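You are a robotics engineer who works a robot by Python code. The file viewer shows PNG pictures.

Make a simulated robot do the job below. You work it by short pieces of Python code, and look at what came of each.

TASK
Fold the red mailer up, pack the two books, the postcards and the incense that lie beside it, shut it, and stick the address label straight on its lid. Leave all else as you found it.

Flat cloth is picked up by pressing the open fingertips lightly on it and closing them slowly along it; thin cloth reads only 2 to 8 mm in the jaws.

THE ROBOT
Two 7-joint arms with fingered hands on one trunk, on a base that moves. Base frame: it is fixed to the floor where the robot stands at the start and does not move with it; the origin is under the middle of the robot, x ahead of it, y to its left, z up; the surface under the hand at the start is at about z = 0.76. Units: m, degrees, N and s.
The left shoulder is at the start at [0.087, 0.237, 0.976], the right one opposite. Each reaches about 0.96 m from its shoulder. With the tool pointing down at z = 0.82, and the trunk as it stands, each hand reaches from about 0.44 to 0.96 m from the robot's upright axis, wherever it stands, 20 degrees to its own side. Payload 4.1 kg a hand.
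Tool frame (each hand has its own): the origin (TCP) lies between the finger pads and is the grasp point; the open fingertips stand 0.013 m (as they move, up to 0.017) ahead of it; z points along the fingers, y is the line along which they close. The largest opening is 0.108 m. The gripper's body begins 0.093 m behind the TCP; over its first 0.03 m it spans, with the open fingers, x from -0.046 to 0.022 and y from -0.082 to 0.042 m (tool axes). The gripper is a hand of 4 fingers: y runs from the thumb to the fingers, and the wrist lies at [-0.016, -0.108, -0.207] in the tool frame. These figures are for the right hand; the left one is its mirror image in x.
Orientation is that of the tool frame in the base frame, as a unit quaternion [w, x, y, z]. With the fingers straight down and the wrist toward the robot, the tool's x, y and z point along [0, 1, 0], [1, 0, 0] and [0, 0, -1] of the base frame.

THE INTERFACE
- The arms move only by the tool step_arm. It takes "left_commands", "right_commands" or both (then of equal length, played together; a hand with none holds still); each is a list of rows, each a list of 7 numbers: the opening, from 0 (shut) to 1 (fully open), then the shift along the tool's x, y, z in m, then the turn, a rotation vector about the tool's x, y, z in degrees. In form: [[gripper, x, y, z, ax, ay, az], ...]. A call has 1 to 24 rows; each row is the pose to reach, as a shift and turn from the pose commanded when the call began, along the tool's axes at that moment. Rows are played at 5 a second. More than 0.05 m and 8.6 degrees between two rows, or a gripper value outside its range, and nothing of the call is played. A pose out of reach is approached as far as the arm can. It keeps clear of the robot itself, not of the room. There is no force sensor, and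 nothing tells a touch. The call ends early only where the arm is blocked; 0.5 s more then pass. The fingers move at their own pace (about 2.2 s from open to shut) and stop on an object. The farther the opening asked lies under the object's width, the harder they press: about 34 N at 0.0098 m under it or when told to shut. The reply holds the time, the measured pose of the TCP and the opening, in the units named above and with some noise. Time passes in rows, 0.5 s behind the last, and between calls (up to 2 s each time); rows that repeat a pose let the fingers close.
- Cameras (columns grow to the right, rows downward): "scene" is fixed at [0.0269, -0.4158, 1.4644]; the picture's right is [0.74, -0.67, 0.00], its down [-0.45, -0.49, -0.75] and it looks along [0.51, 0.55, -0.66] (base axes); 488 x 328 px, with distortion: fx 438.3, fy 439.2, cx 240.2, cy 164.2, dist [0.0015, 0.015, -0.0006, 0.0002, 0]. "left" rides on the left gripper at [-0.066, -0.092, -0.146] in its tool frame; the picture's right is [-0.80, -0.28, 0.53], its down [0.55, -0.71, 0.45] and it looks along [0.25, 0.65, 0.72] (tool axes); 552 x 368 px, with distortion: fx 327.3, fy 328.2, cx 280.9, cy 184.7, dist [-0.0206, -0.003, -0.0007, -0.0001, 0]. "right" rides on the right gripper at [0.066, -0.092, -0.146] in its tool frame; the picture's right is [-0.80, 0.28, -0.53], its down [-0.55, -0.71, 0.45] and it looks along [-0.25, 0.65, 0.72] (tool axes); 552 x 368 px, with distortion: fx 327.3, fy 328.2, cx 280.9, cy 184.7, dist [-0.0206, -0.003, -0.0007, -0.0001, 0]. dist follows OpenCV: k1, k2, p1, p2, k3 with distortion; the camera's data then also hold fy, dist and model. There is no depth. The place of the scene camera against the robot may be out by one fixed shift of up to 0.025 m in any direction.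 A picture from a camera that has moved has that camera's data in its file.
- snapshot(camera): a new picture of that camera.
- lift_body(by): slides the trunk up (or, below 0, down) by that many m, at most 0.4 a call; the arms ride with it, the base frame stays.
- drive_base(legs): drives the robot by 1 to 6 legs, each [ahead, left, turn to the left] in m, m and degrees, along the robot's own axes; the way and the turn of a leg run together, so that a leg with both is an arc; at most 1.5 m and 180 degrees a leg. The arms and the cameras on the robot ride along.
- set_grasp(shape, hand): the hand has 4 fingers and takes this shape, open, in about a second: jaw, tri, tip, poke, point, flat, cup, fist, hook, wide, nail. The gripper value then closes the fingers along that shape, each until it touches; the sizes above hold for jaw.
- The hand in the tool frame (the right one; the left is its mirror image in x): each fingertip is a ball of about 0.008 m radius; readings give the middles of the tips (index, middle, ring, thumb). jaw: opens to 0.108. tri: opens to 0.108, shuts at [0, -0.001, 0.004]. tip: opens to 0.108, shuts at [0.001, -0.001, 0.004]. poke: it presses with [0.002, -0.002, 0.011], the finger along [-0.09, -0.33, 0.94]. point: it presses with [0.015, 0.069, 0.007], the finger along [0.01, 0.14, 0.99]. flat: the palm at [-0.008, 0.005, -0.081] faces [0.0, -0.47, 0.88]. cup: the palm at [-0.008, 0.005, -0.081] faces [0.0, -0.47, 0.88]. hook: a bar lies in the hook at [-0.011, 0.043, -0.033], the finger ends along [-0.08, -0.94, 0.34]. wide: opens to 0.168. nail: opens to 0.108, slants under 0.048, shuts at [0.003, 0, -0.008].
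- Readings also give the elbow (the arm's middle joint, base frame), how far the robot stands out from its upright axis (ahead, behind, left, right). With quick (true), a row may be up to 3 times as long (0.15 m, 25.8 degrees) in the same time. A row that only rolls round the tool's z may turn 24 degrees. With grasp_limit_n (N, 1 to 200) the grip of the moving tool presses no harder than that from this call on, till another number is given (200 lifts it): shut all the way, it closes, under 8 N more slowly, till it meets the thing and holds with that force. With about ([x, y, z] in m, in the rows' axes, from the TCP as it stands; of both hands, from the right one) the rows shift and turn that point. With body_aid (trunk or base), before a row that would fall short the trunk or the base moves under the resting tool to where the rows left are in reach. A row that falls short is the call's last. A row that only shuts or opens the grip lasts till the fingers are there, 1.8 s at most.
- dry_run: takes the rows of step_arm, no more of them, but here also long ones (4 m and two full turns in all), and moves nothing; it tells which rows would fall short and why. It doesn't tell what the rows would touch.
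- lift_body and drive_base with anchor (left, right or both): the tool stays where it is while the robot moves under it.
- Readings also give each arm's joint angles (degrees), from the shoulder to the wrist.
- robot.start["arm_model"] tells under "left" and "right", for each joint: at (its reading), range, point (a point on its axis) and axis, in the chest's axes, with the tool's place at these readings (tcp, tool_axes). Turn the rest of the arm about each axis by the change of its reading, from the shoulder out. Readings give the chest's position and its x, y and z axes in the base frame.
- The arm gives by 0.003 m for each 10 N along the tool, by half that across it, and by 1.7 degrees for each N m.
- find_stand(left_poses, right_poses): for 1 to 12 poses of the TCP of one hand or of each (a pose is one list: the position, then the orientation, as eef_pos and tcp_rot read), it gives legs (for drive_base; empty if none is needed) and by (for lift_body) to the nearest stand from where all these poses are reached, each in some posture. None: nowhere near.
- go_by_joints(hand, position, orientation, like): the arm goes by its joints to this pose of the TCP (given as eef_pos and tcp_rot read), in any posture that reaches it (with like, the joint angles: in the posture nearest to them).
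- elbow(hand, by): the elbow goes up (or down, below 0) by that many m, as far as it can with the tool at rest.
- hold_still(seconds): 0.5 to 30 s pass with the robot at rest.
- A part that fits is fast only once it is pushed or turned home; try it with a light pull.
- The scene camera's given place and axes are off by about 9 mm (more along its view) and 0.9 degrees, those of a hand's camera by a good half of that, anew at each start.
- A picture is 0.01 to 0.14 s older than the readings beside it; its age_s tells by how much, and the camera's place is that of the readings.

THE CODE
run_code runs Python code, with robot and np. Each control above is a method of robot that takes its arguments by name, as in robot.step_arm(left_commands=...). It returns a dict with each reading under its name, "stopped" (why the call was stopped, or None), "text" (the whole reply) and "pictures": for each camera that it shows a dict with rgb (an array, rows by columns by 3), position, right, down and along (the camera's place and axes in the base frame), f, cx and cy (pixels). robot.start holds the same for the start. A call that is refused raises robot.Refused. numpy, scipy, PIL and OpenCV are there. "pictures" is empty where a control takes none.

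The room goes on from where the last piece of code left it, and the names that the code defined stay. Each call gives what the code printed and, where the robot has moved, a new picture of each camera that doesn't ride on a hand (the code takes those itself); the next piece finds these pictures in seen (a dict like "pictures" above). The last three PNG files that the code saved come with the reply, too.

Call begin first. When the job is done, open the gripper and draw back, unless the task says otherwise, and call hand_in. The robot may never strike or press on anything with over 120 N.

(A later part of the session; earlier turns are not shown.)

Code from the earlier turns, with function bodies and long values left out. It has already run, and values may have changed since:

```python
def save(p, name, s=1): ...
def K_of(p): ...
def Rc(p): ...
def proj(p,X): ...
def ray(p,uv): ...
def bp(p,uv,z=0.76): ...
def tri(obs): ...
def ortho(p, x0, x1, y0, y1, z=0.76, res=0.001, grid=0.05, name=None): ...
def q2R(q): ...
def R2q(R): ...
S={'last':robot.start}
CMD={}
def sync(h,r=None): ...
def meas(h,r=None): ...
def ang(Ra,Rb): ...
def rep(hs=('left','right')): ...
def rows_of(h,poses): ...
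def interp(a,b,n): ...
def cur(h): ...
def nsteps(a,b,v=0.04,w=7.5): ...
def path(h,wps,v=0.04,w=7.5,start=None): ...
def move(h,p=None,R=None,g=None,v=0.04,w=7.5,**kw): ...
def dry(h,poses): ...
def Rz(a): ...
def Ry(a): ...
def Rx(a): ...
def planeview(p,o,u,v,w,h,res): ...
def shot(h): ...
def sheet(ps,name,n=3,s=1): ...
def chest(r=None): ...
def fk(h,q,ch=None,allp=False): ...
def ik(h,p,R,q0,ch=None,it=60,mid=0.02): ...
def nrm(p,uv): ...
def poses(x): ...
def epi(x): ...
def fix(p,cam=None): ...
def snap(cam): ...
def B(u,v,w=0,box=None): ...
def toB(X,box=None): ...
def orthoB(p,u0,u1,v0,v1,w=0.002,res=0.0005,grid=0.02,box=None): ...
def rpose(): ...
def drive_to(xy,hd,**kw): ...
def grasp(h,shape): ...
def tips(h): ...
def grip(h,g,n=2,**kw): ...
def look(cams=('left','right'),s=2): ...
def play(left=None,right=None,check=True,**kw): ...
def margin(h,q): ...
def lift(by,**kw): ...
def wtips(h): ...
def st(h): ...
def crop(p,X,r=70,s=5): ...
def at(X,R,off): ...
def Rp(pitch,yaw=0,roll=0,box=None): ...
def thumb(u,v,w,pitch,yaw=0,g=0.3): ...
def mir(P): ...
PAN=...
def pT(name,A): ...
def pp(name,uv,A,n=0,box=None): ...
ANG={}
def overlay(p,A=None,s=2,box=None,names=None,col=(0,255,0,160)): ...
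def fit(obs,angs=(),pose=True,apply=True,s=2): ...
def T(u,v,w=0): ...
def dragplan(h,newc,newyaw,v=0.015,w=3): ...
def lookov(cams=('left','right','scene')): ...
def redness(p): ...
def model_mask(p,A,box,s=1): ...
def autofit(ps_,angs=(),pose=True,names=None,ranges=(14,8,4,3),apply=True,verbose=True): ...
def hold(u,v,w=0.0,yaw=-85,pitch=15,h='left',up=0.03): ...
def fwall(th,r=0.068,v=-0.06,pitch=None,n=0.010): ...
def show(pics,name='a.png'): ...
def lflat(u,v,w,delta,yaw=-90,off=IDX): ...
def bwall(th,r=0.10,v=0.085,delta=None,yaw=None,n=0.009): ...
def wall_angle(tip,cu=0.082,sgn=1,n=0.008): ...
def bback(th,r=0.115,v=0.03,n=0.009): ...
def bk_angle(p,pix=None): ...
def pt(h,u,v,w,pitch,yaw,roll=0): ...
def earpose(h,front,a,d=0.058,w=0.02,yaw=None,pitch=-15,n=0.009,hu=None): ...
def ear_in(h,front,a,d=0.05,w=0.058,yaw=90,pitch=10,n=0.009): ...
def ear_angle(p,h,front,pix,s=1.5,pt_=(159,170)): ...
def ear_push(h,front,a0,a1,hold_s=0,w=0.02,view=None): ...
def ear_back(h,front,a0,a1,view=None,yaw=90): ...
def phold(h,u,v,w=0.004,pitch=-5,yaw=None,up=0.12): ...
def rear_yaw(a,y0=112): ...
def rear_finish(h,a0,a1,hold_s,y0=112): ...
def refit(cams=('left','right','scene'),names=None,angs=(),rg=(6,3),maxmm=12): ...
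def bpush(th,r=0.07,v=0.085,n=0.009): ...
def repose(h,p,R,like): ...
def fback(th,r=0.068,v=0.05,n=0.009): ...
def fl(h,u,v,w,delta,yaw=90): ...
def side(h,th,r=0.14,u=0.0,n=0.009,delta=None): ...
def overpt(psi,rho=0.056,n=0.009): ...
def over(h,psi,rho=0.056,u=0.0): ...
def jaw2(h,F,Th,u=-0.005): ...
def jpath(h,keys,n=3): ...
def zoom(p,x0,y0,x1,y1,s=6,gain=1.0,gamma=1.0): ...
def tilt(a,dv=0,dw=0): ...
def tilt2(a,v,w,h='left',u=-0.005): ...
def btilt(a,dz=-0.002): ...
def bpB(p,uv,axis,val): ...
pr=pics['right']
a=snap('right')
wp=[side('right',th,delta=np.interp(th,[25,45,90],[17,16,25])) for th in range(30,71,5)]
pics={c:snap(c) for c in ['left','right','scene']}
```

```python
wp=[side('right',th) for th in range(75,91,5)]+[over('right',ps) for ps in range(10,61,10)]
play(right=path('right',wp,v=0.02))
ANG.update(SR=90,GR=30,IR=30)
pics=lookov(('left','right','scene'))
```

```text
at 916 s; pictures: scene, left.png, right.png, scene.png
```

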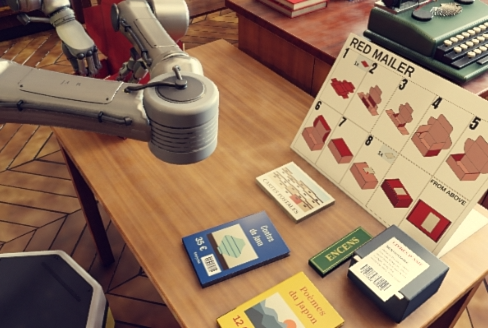

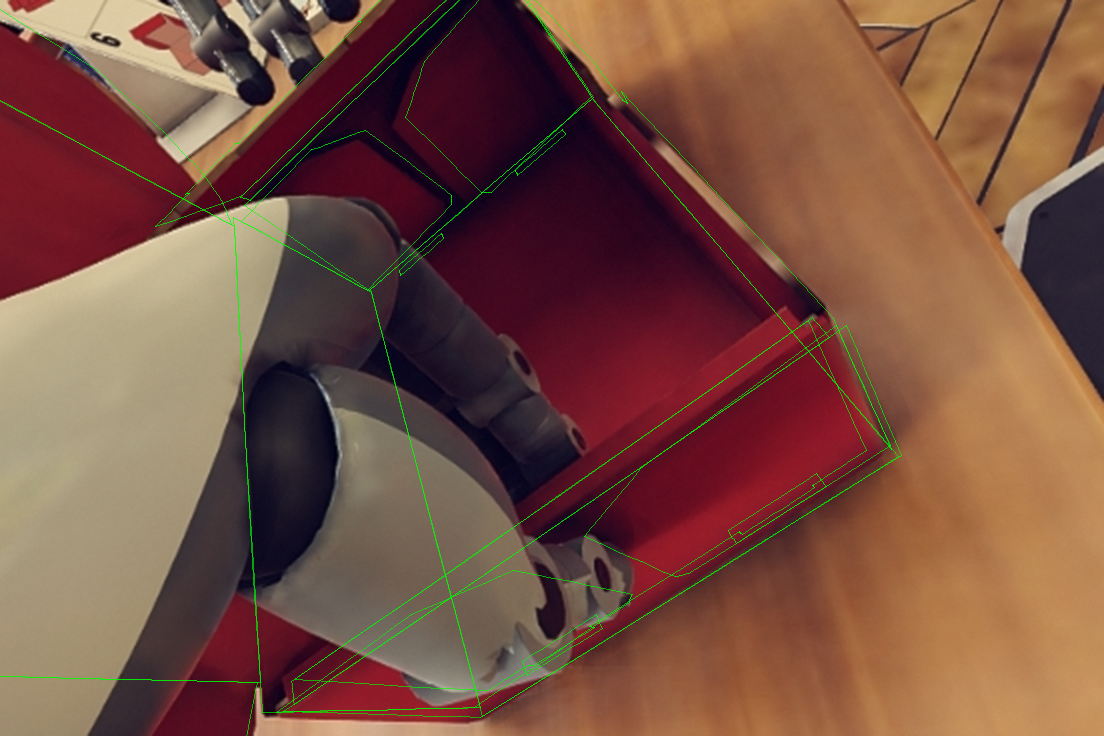

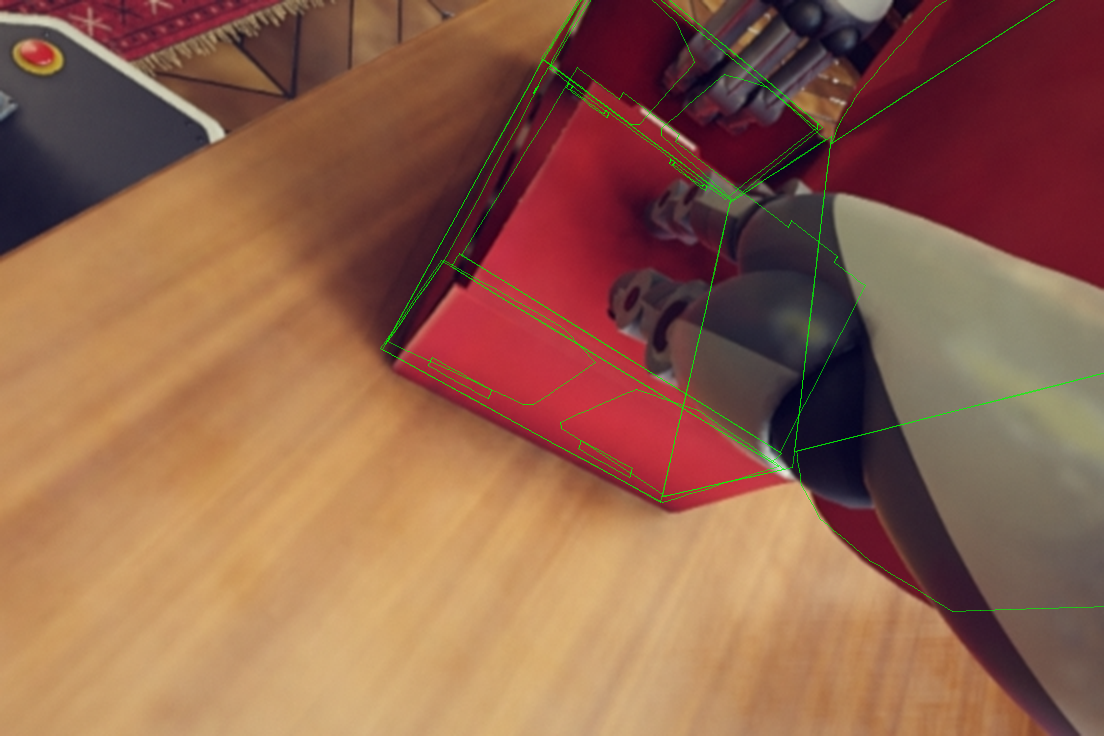

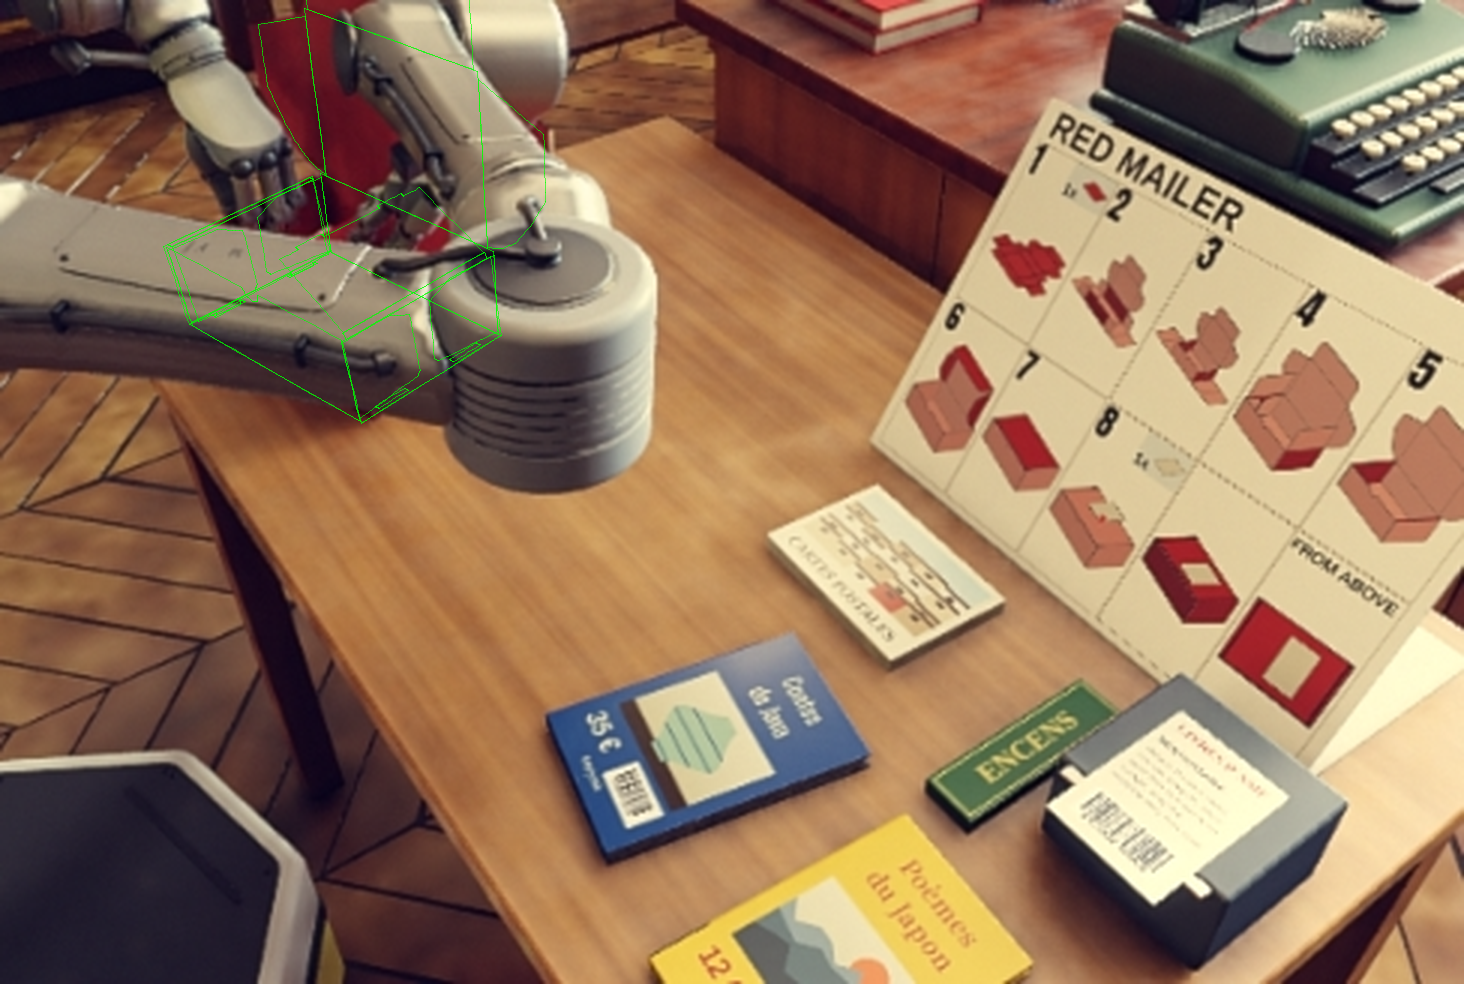

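```python
play(left=[btilt(a_,-0.001) for a_ in [-1.5,0,0]])
print(PAN['SR'],PAN['GR'],PAN['IR'])
pics=look(('left','right'))
```

```text
('base', (0, -121), (-1, 0), [(-83, -121), (-83, -204), (83, -204), (83, -121)]) ('SR', (0, -204), (-1, 0), [(-79, -204), (-79, -210), (79, -210), (79, -204)]) ('GR', (0, -210), (-1, 0), [(-78, -210), (-76, -291), (-57, -291), (-57, -294), (-30, -294), (-30, -291), (30, -291), (30, -294), (57, -294), (57, -291), (76, -291), (78, -210)])
at 917 s; pictures: scene, left.png, right.png
```

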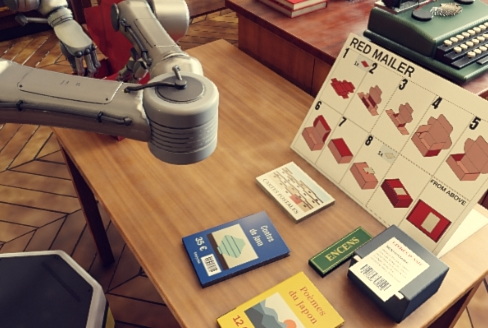

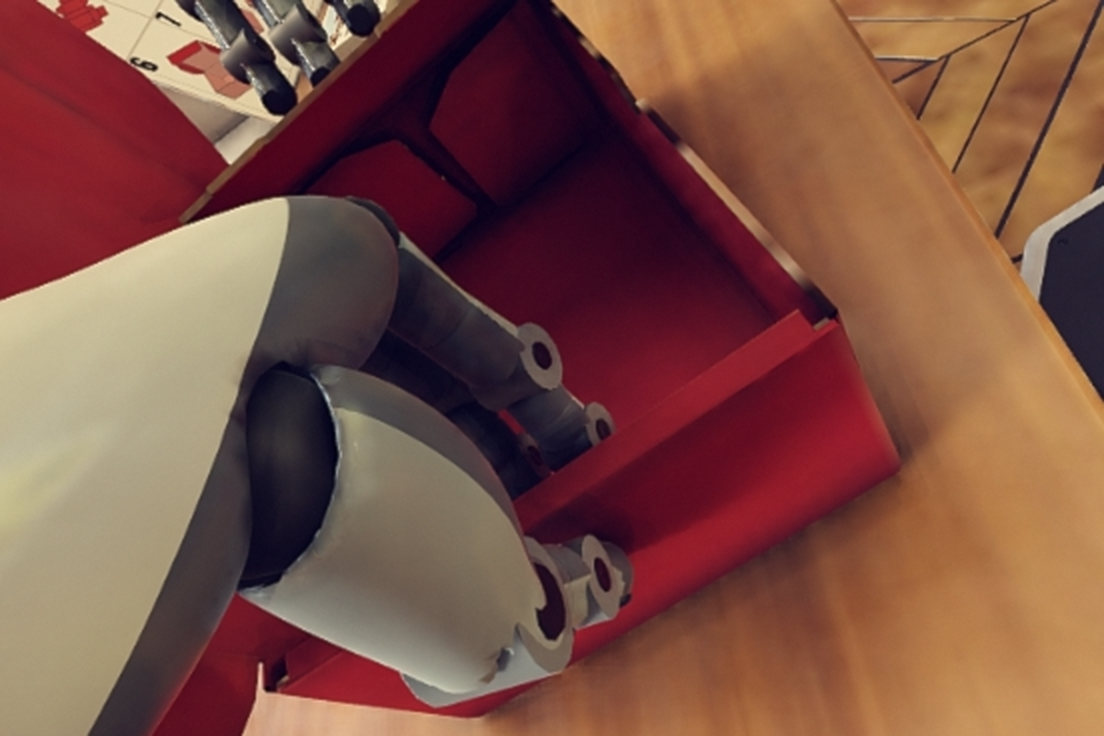

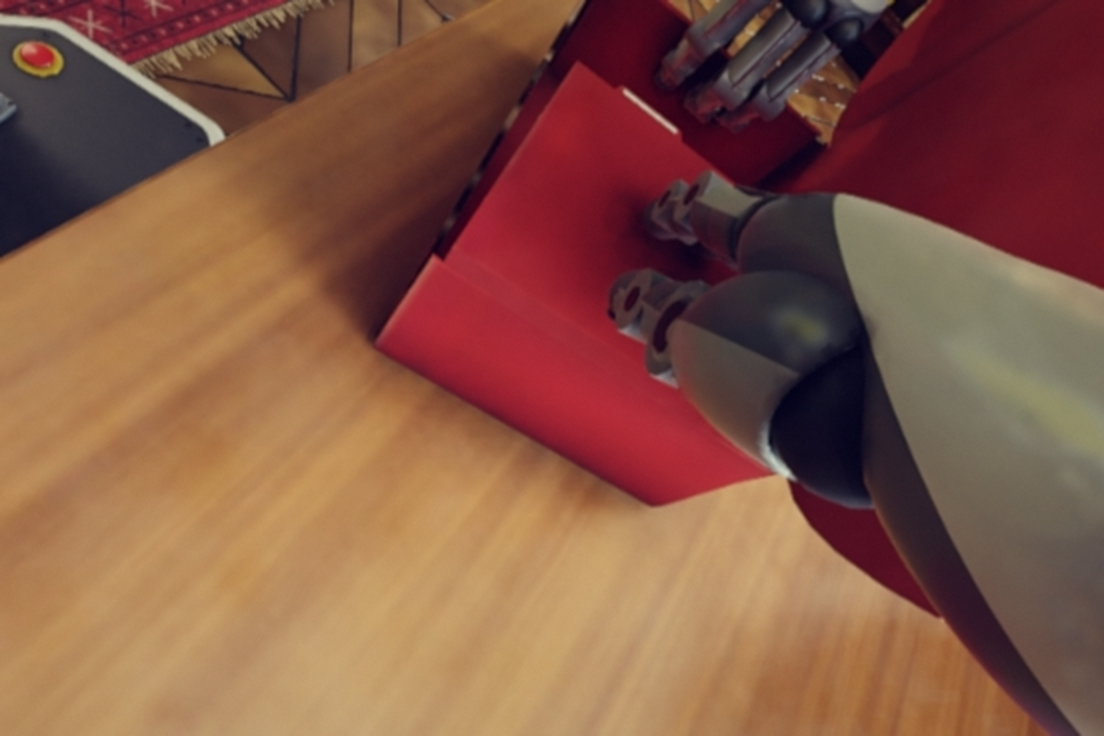

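```python
pl,pr=pics['left'],pics['right']
fit([(pr,'SR',(-83,-121),(374,345)),(pr,'SR',(83,-121),(653,506)),(pr,'SR',(-83,-204),(434,255)),(pr,'IR',(-76,-291),(578,62)),(pr,'IR',(-78,-210),(446,259)),
     (pl,'SL',(-83,121),(901,468)),(pl,'SL',(83,121),(478,718)),(pl,'SL',(-83,204),(836,320)),(pl,'IR',(76,-291),(182,221))],angs=('SR','IR'))
wp=[over('right',ps) for ps in range(60,101,10)]
play(right=path('right',wp,v=0.015))
ANG.update(GR=50,IR=52)
pics=lookov(('left','right'))
```

```text
box [0.4615 0.5574 0.76  ] yaw 8.16 {'SR': 89.9, 'IR': 28.3} res [0.4 1.  1.  2.1 5.3 1.9 0.6 1.1 0.9]
at 919 s; pictures: scene, left.png, right.png
```

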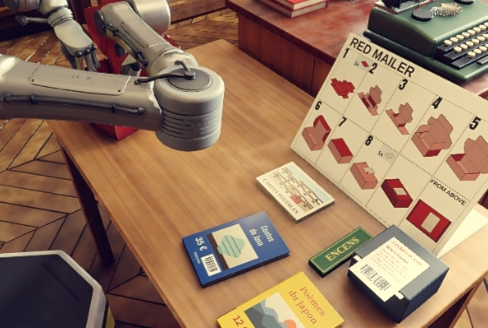

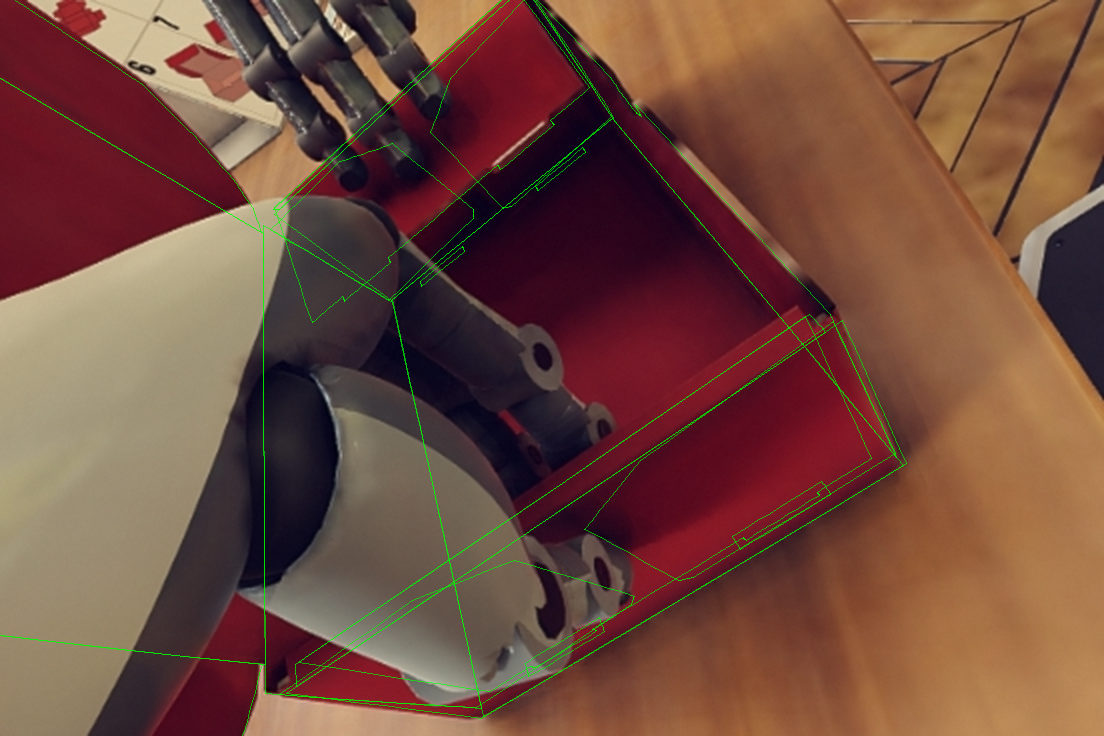

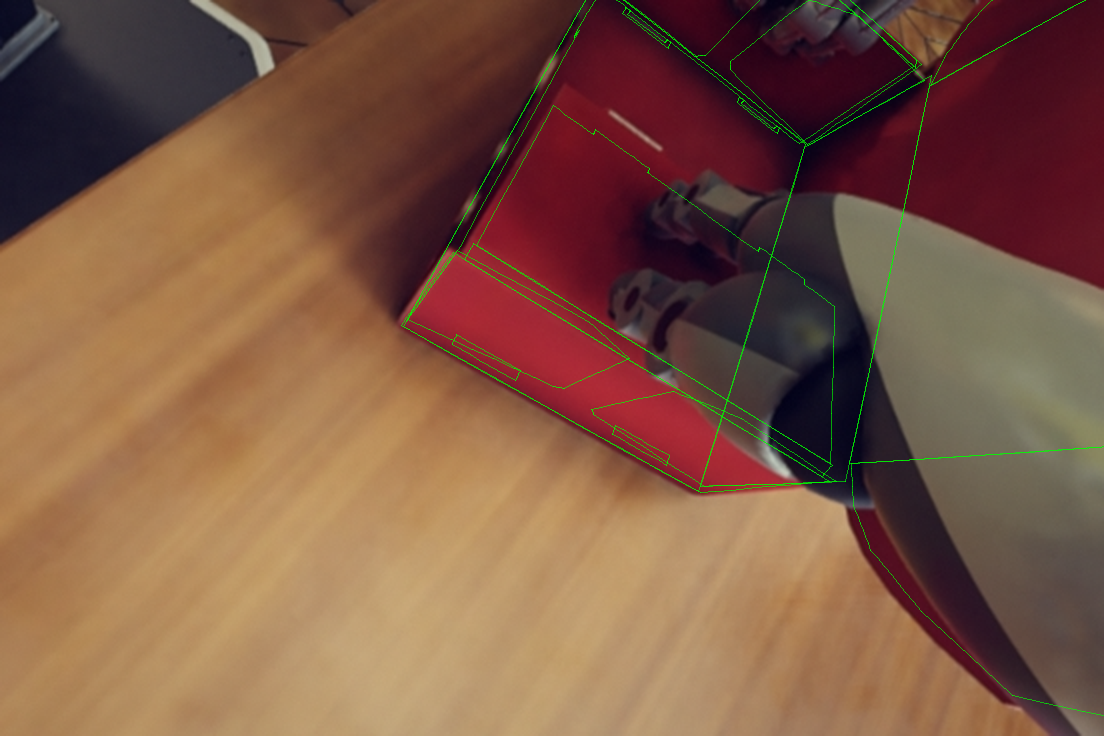

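```python
wp=[over('right',ps) for ps in range(105,131,5)]
play(right=path('right',wp,v=0.012))
print((toB(CMD['right']['p'])*1000).round(1),(toB(meas('right')[0])*1000).round(1))
ANG.update(GR=63,IR=63)
pics=lookov(('left','right'))
S['last']=robot.hold_still(seconds=25)
```

```text
[ -21.4 -175.6   95. ] [ -20.4 -177.2   96.3]
at 946 s; pictures: scene, left.png, right.png
```

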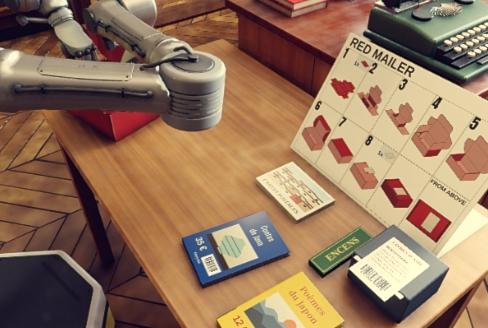

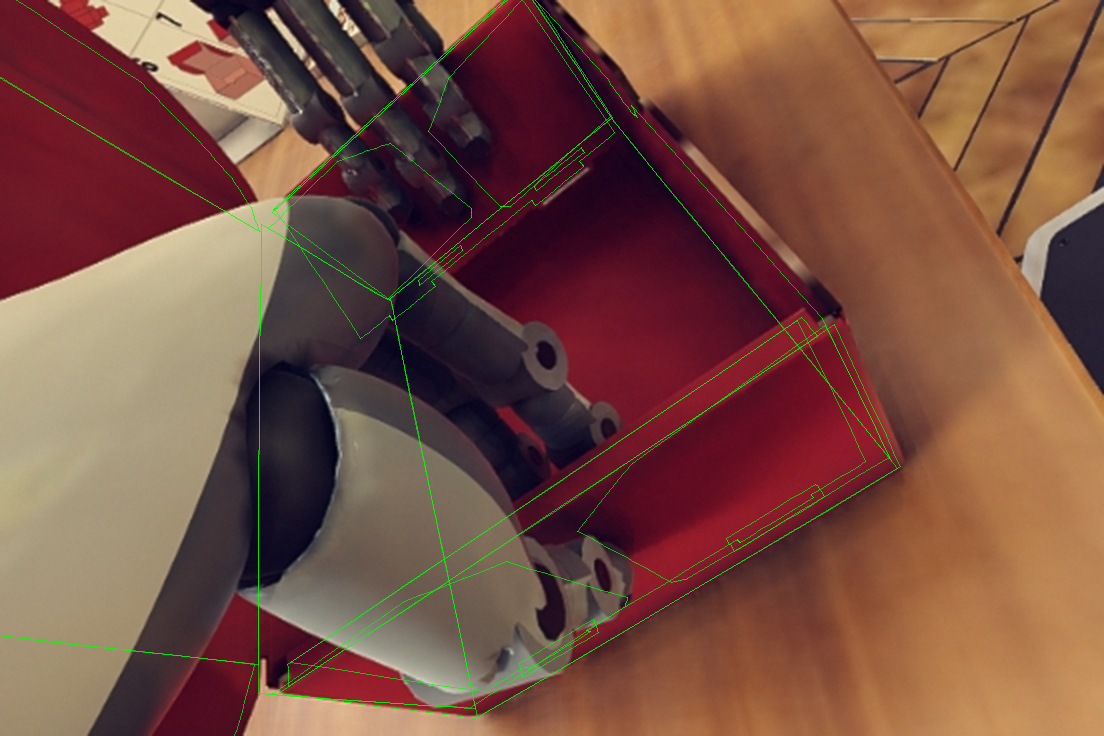

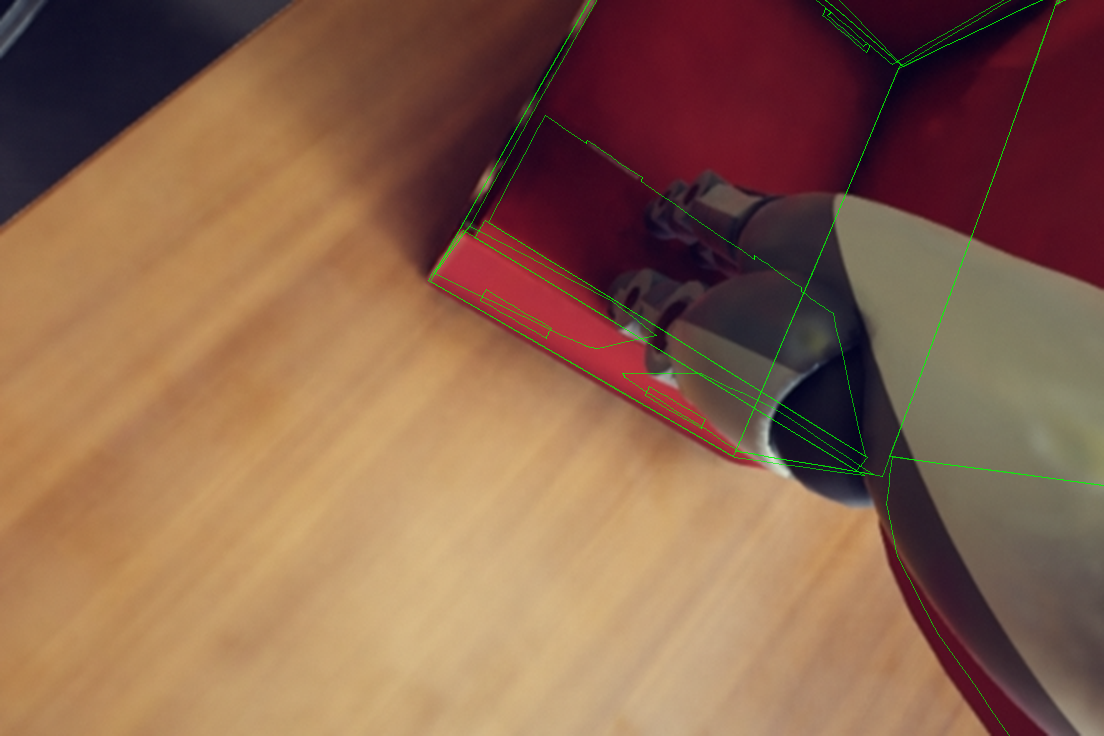

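```python
wp=[over('right',ps) for ps in (120,110,100,90)]+[fl('right',0,0.09,0.16,40,85)]
play(right=path('right',wp,v=0.02))
K0=((0.094,0.125),(0.168,0.072))
p,R,g=jaw2('right',*K0); print(g)
move('right',p+[0,0,0.085]+B(0,-0.01,0)-B(0,0,0),R)
grasp('right','jaw'); grip('right',g,2)
ANG.update(SR=72,GR=54,IR=54)
pics=lookov(('left','right'))
```

```text
0.6983205223451782
at 953 s; pictures: scene, left.png, right.png
```

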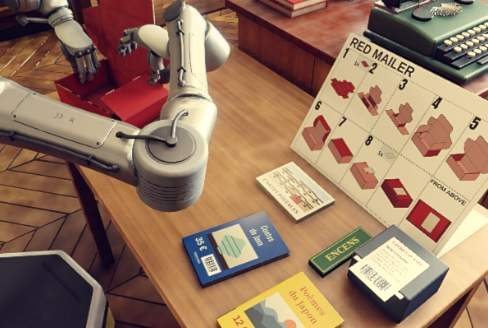

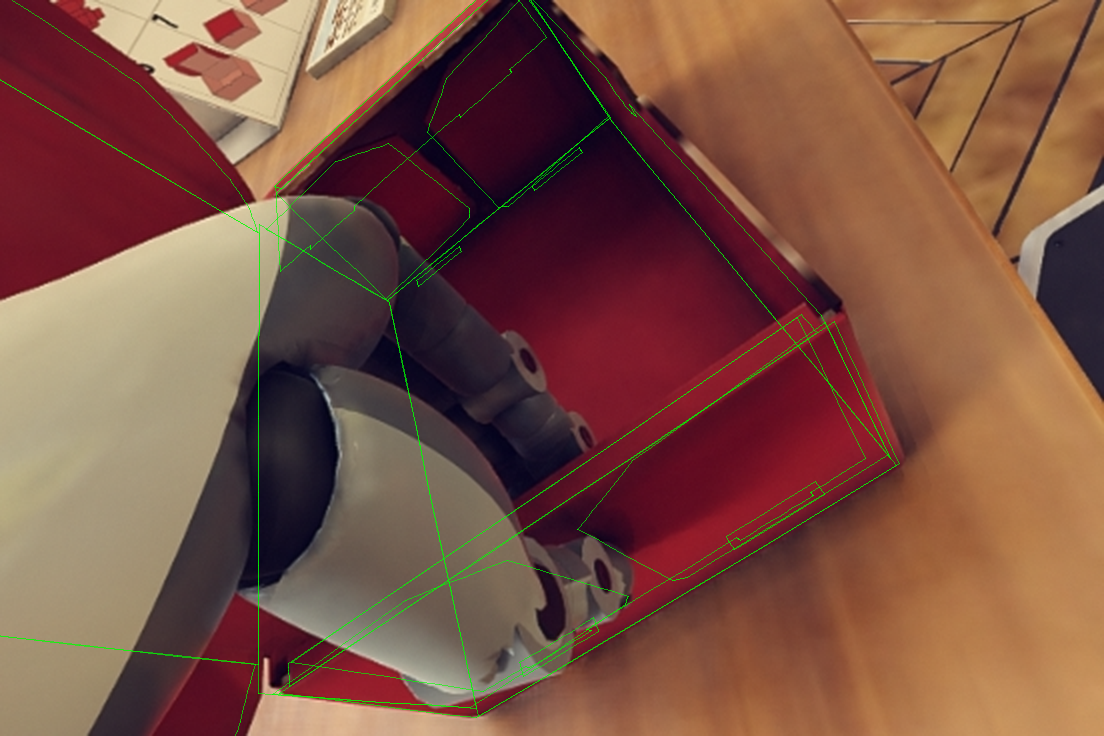

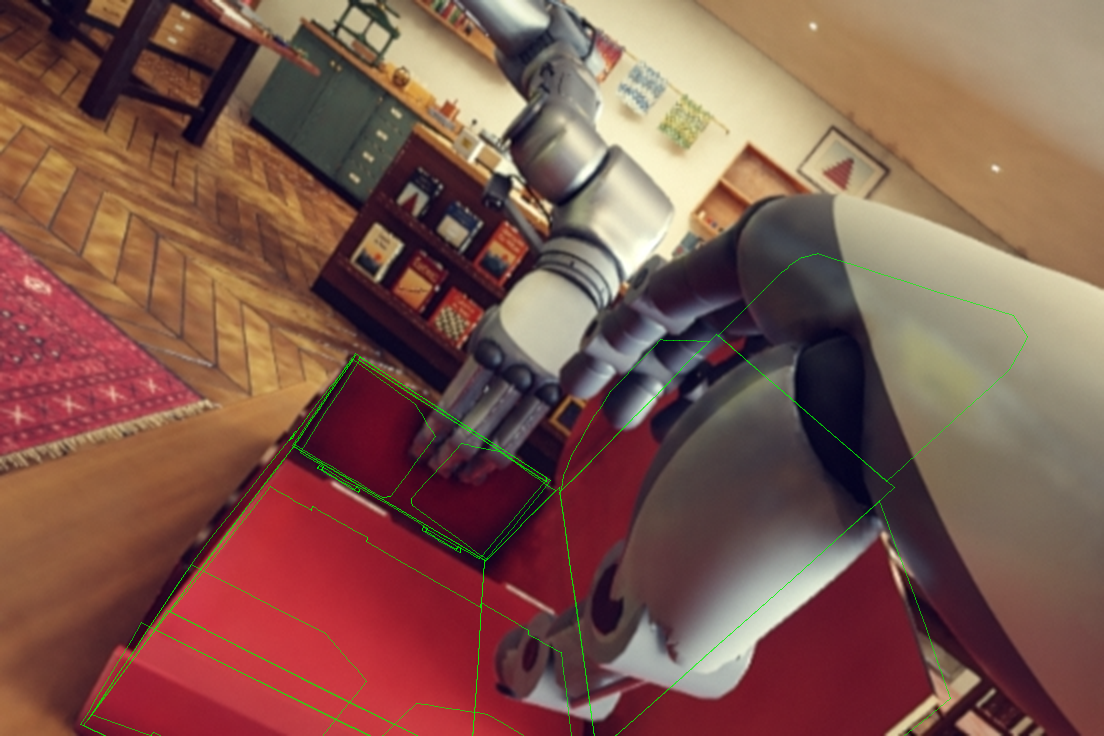

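```python
pl,pr=pics['left'],pics['right']
fit([(pr,'SR',(-83,-121),(81,722)),(pr,'SR',(-83,-204),(119,648)),(pr,'IR',(-76,-291),(287,463)),(pr,'IR',(-57,-294),(331,480)),(pr,'IR',(-30,-294),(389,514)),(pr,'IR',(30,-294),(507,585)),
     (pl,'SL',(-83,121),(903,460)),(pl,'SL',(83,121),(477,717))],angs=('SR','IR'))
for n,uv in [('SR',(0,-204)),('IR',(0,-210)),('IR',(0,-262)),('IR',(0,-291))]: print(n,uv,(toB(pp(n,uv,ANG))*1000).round(1))
```

```text
box [0.4607 0.5574 0.76  ] yaw 8.22 {'SR': 66.0, 'IR': 42.7} res [1.3 0.3 1.4 0.4 0.5 0.4 1.2 0.7]
SR (0, -204) [[   0.  -154.8   77.3]]
IR (0, -210) [[  -0.  -151.8   82.5]]
IR (0, -262) [[  -0.  -102.1   98. ]]
IR (0, -291) [[  0.  -74.4 106.6]]
at 953 s; pictures: none, as the robot has not moved
```

```python
K0=((0.098,0.122),(0.177,0.066))
p,R,g=jaw2('right',*K0)
move('right',p+[0,0,0.06],R,g); move('right',p,R,g,v=0.015)
keys=[K0,((0.080,0.116),(0.150,0.068)),((0.063,0.103),(0.131,0.067)),(overpt(110,.052),(0.131,0.058)),(overpt(135,.052),(0.131,0.048))]
play(right=jpath('right',keys,4),grasp_limit_n=20); grip('right',CMD['right']['g'],2)
print((wtips('right')*1000).round(1).tolist())
keys=[(overpt(135,0.052),(0.131,0.048)),((0.0895,0.042),(0.131,0.040))]
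play(right=jpath('right',keys,4)); grip('right',CMD['right']['g'],3)
print((wtips('right')*1000).round(1).tolist())
ANG.update(SR=90,GR=82,IR=80)
pics=lookov(('left','right'))
```

```text
[[-13.2, -79.8, 57.7], [4.1, -76.9, 58.7], [21.5, -77.0, 61.6], [-3.1, -130.4, 51.8]]
[[-14.1, -94.0, 41.8], [4.1, -92.7, 43.1], [22.3, -94.1, 46.2], [-5.7, -130.3, 42.8]]
at 962 s; pictures: scene, left.png, right.png
```

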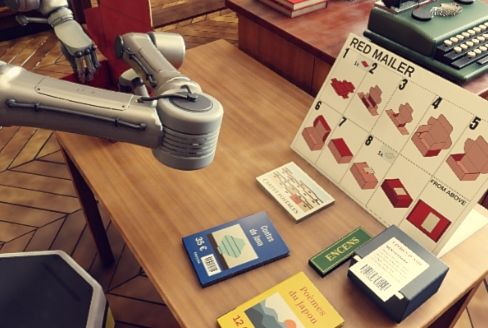

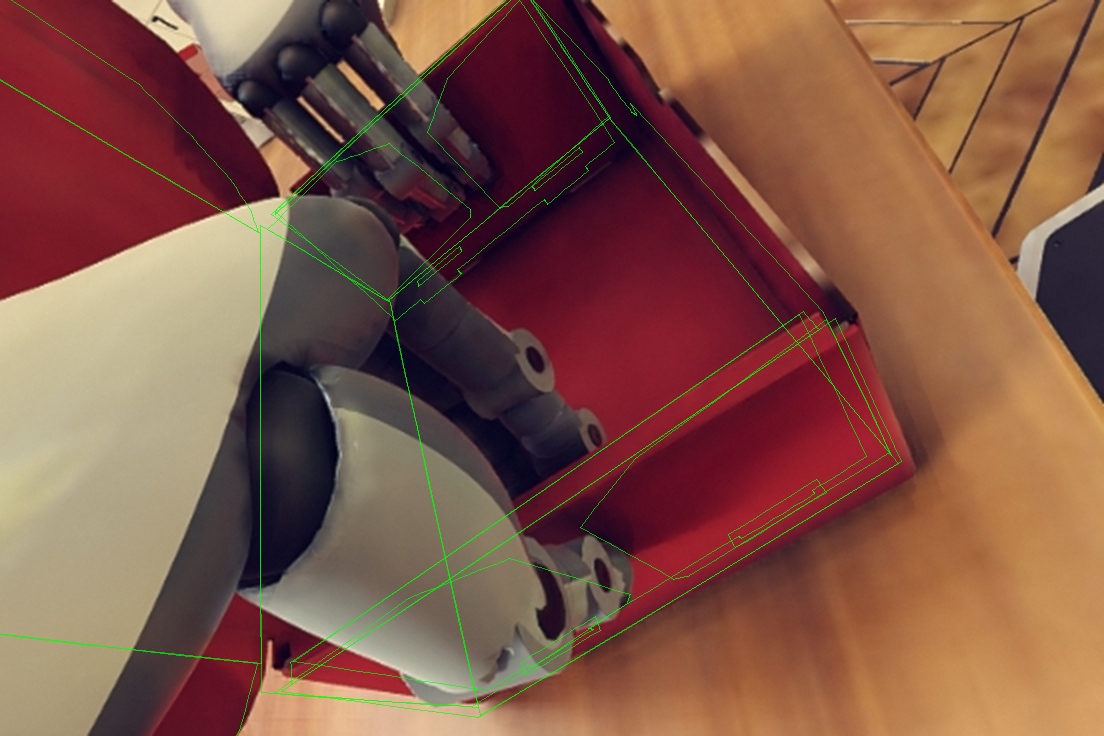

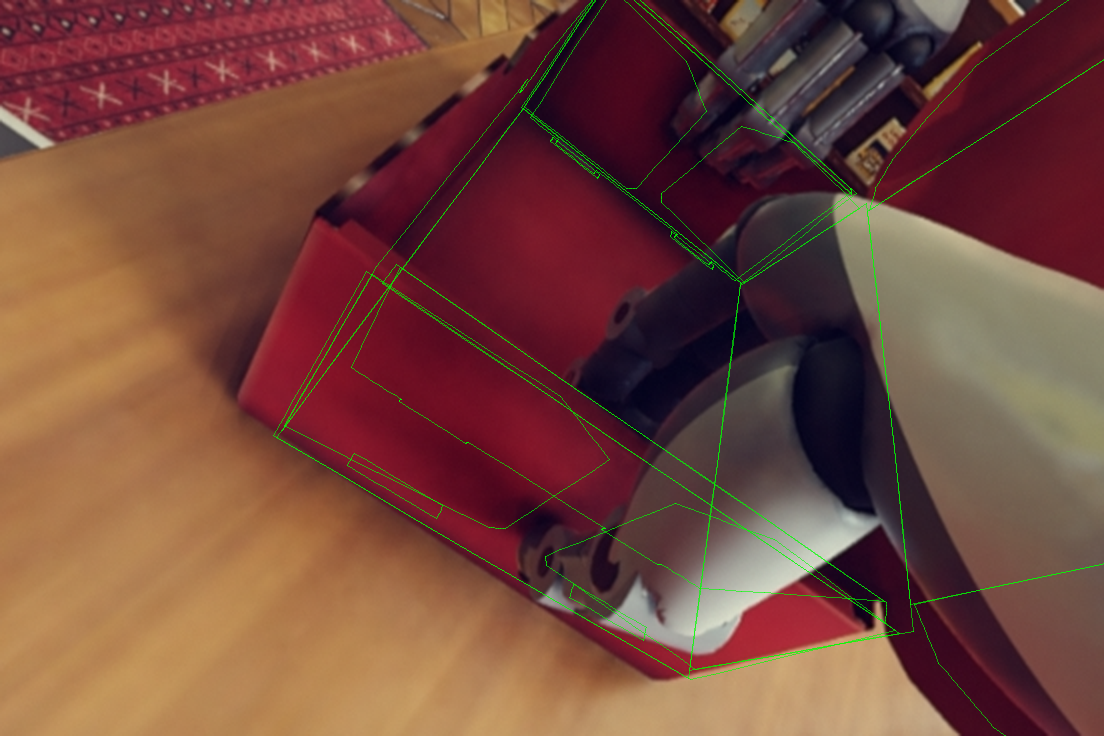

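```python
grip('left',0.35,2)
c=cur('left'); move('left',c[0]+[0,0,0.06],v=0.015)
pics=look(('left','right'))
```

```text
at 965 s; pictures: scene, left.png, right.png
```

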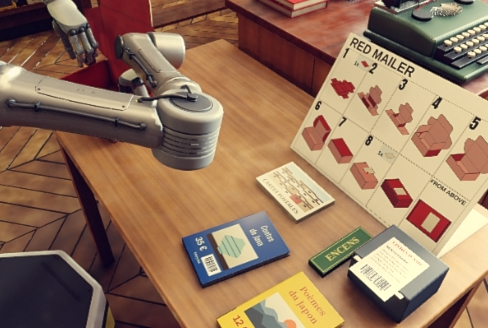

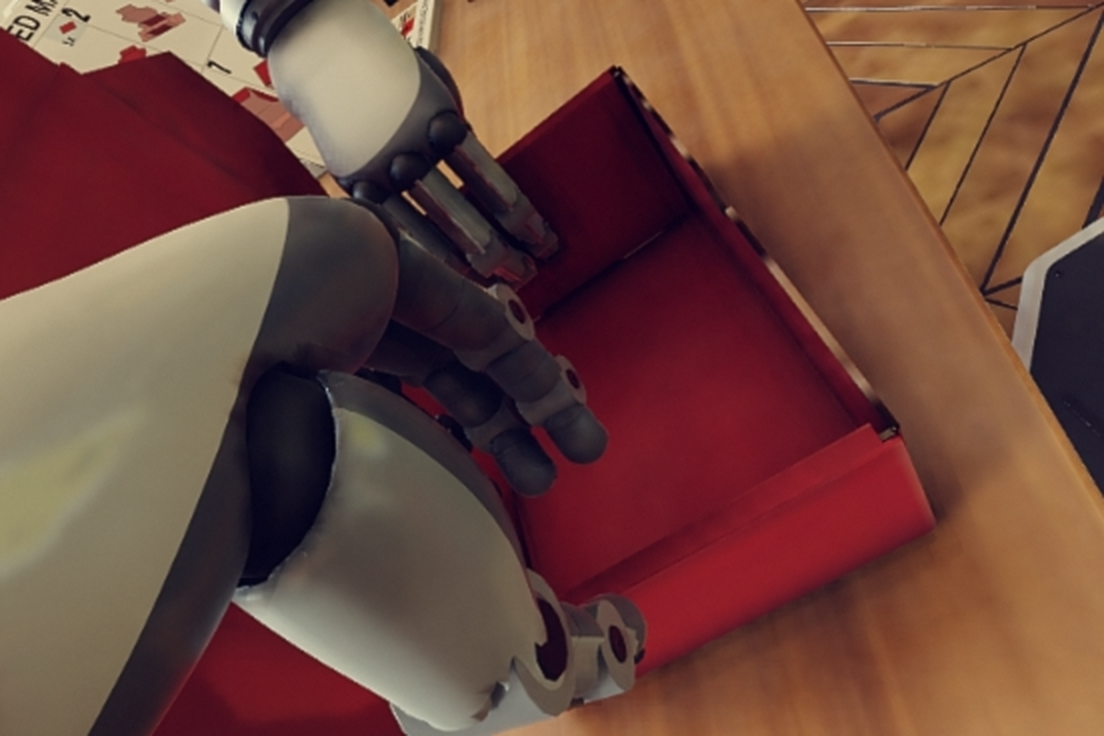

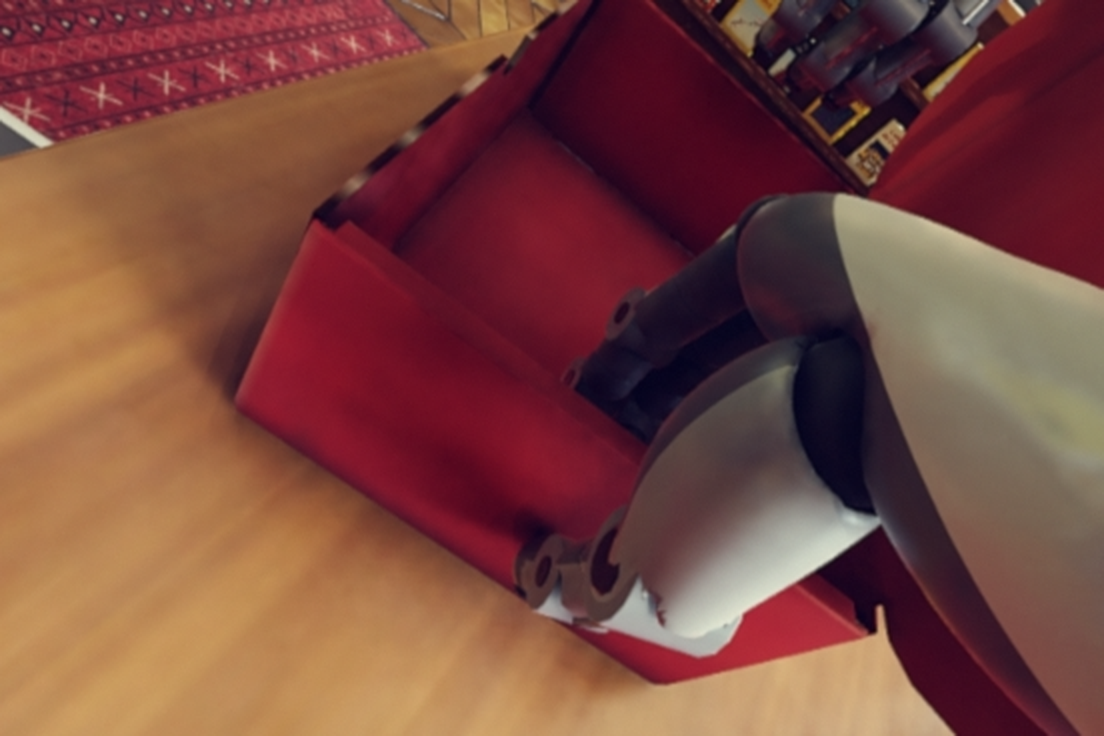

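```python
pl,pr=pics['left'],pics['right']
fit([(pr,'SR',(-83,-121),(234,403)),(pr,'SR',(83,-121),(658,685)),(pr,'SR',(-83,-204),(314,219)),(pr,'SR',(83,-204),(870,634)),
     (pl,'SL',(-83,121),(936,526)),(pl,'SL',(-83,204),(899,434)),(pl,'SR',(-83,-204),(613,67))],angs=('SR',))
print((wtips('right')*1000).round(1).tolist())
c=cur('right'); uu=toB(c[0]).ravel()[0]; print(toB(c[0]), ang(c[1],Rp(0,90)))
play(right=[tilt2(0,0.1135,0.043,'right',uu)]*3,grasp_limit_n=20)
print(S['last']['right_grip_width'],(wtips('right')*1000).round(1).tolist())
for a,v,w in [(-3,0.1145,0.044),(-6,0.115,0.045),(-9,0.1155,0.046)]:
    play(right=[tilt2(a,v,w,'right',uu)]*3)
    print(a,S['last']['right_grip_width'],(wtips('right')*1000).round(1).tolist())
play(right=[tilt2(-9,0.117,0.046,'right',uu)]*4,grasp_limit_n=34)
print(S['last']['right_grip_width'],(wtips('right')*1000).round(1).tolist())
pics=look(('left','right'))
```

```text
box [0.4543 0.5537 0.76  ] yaw 5.01 {'SR': 89.7} res [1.1 2.1 1.8 3.8 2.  1.7 1.5]
[[-2.4, -89.7, 41.9], [15.9, -87.7, 41.9], [34.1, -89.7, 44.7], [9.3, -129.8, 41.3]]
[ 0.0079 -0.1074  0.0445] 4.235770727141263
0.0212 [[1.5, -98.7, 41.5], [18.9, -98.9, 42.8], [36.9, -100.4, 45.8], [8.7, -132.2, 43.8]]
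-3 0.0214 [[2.6, -99.9, 43.0], [20.0, -100.4, 44.3], [38.0, -102.2, 47.2], [10.0, -133.7, 43.4]]
-6 0.021 [[0.5, -100.2, 45.3], [18.5, -100.8, 46.7], [35.9, -102.5, 49.4], [8.1, -133.9, 43.8]]
-9 0.021 [[0.4, -98.9, 46.9], [18.4, -99.6, 48.3], [35.8, -101.4, 50.9], [8.6, -131.1, 44.4]]
0.011 [[-1.1, -105.0, 46.8], [19.8, -107.0, 48.0], [37.3, -109.8, 51.2], [8.3, -125.7, 45.2]]
at 971 s; pictures: scene, left.png, right.png
```

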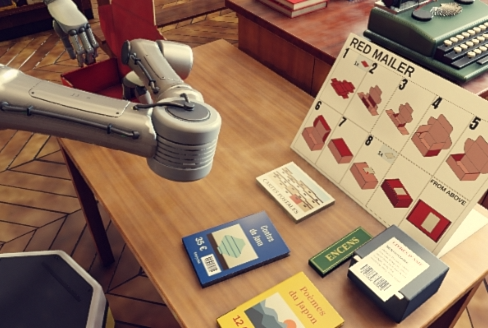

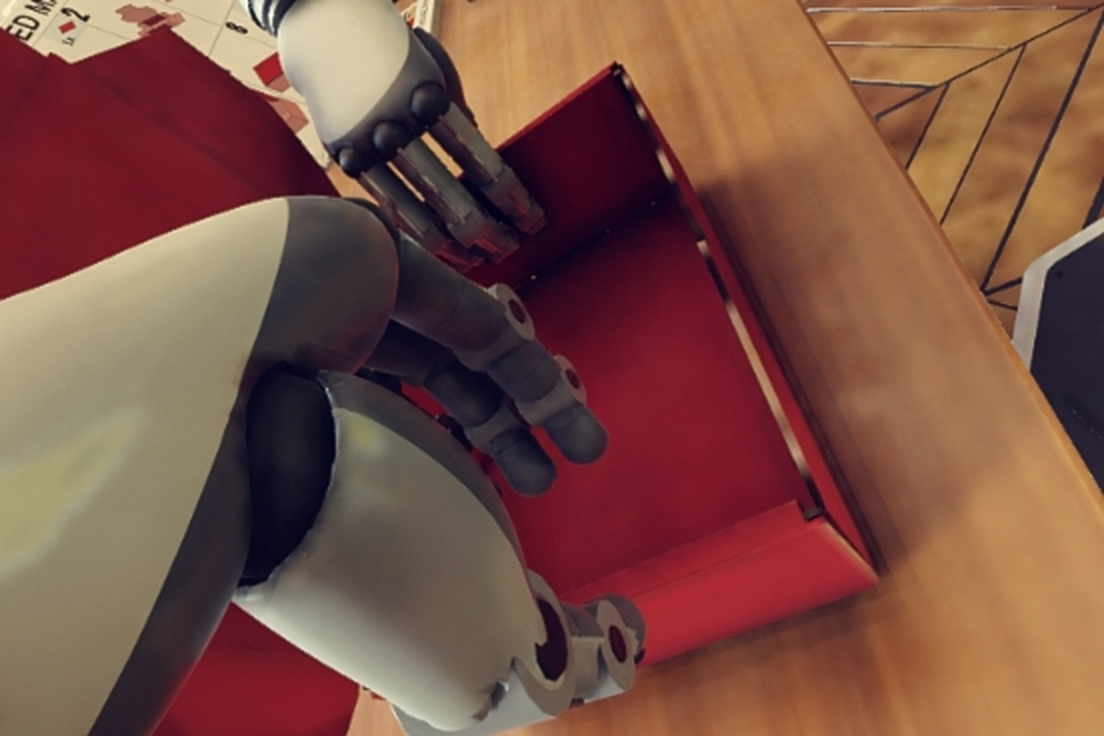

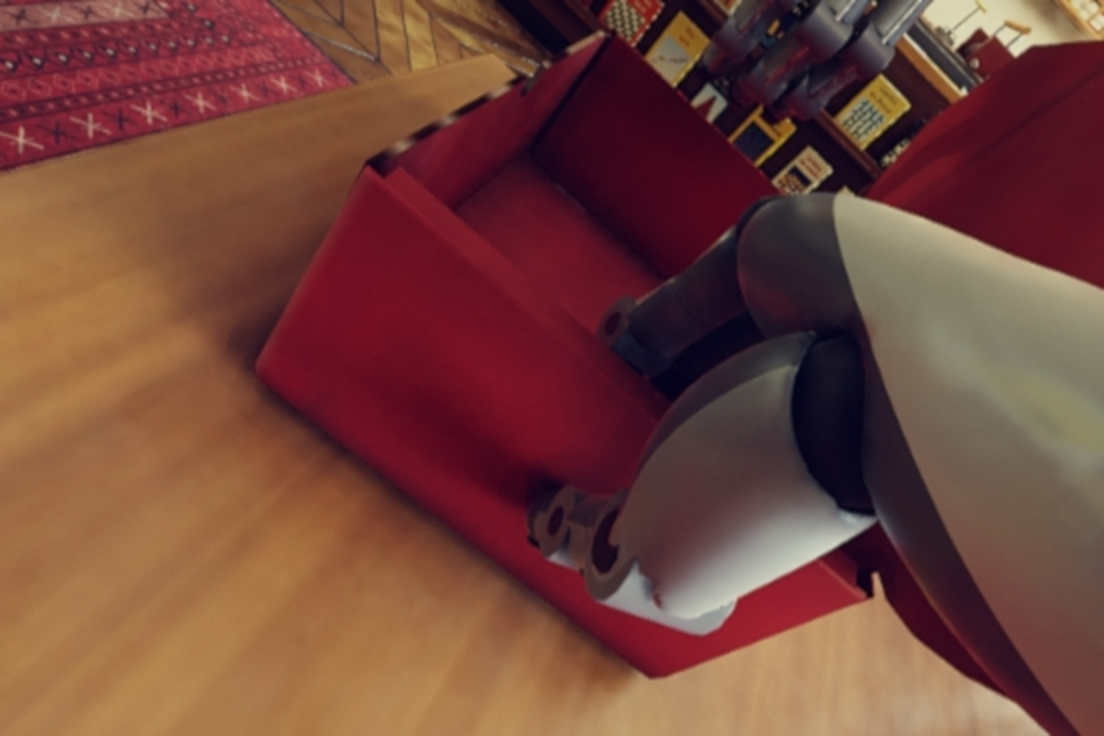

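```python
pl,pr=pics['left'],pics['right']
c=cur('right'); Rnow=c[1]; pnow=c[0]
for a,dw in [(-6,-0.0005),(-3,-0.001),(0,-0.002),(2,-0.003)]:
    play(right=[tilt2(a,0.117,0.046+dw,'right',uu)]*3)
    print(a,S['last']['right_grip_width'],(wtips('right')*1000).round(1).tolist(),(toB(meas('right')[0])*1000).round(1))
pics=look(('left','right'))
zoom(pics['left'],230,60,370,170,8,1.5,0.6).save('b.png')
```

```text
-6 0.0092 [[-1.0, -107.9, 45.6], [20.9, -108.0, 46.5], [37.6, -110.0, 50.5], [8.2, -129.1, 45.4]] [   9.7 -118.3   47.6]
-3 0.0092 [[-1.7, -109.6, 45.4], [17.7, -110.1, 47.5], [34.2, -112.2, 50.8], [6.1, -130.2, 47.3]] [   7.6 -119.2   48.9]
0 0.0084 [[-1.7, -108.9, 43.9], [18.1, -109.5, 45.3], [34.6, -111.4, 48.7], [6.9, -127.9, 44.8]] [   8.  -118.5   47.2]
2 0.0083 [[-1.4, -108.9, 43.1], [18.4, -109.3, 44.5], [34.9, -111.1, 48.0], [7.2, -127.7, 44.6]] [   8.3 -118.3   46.7]
at 975 s; pictures: scene, left.png, right.png, b.png
```

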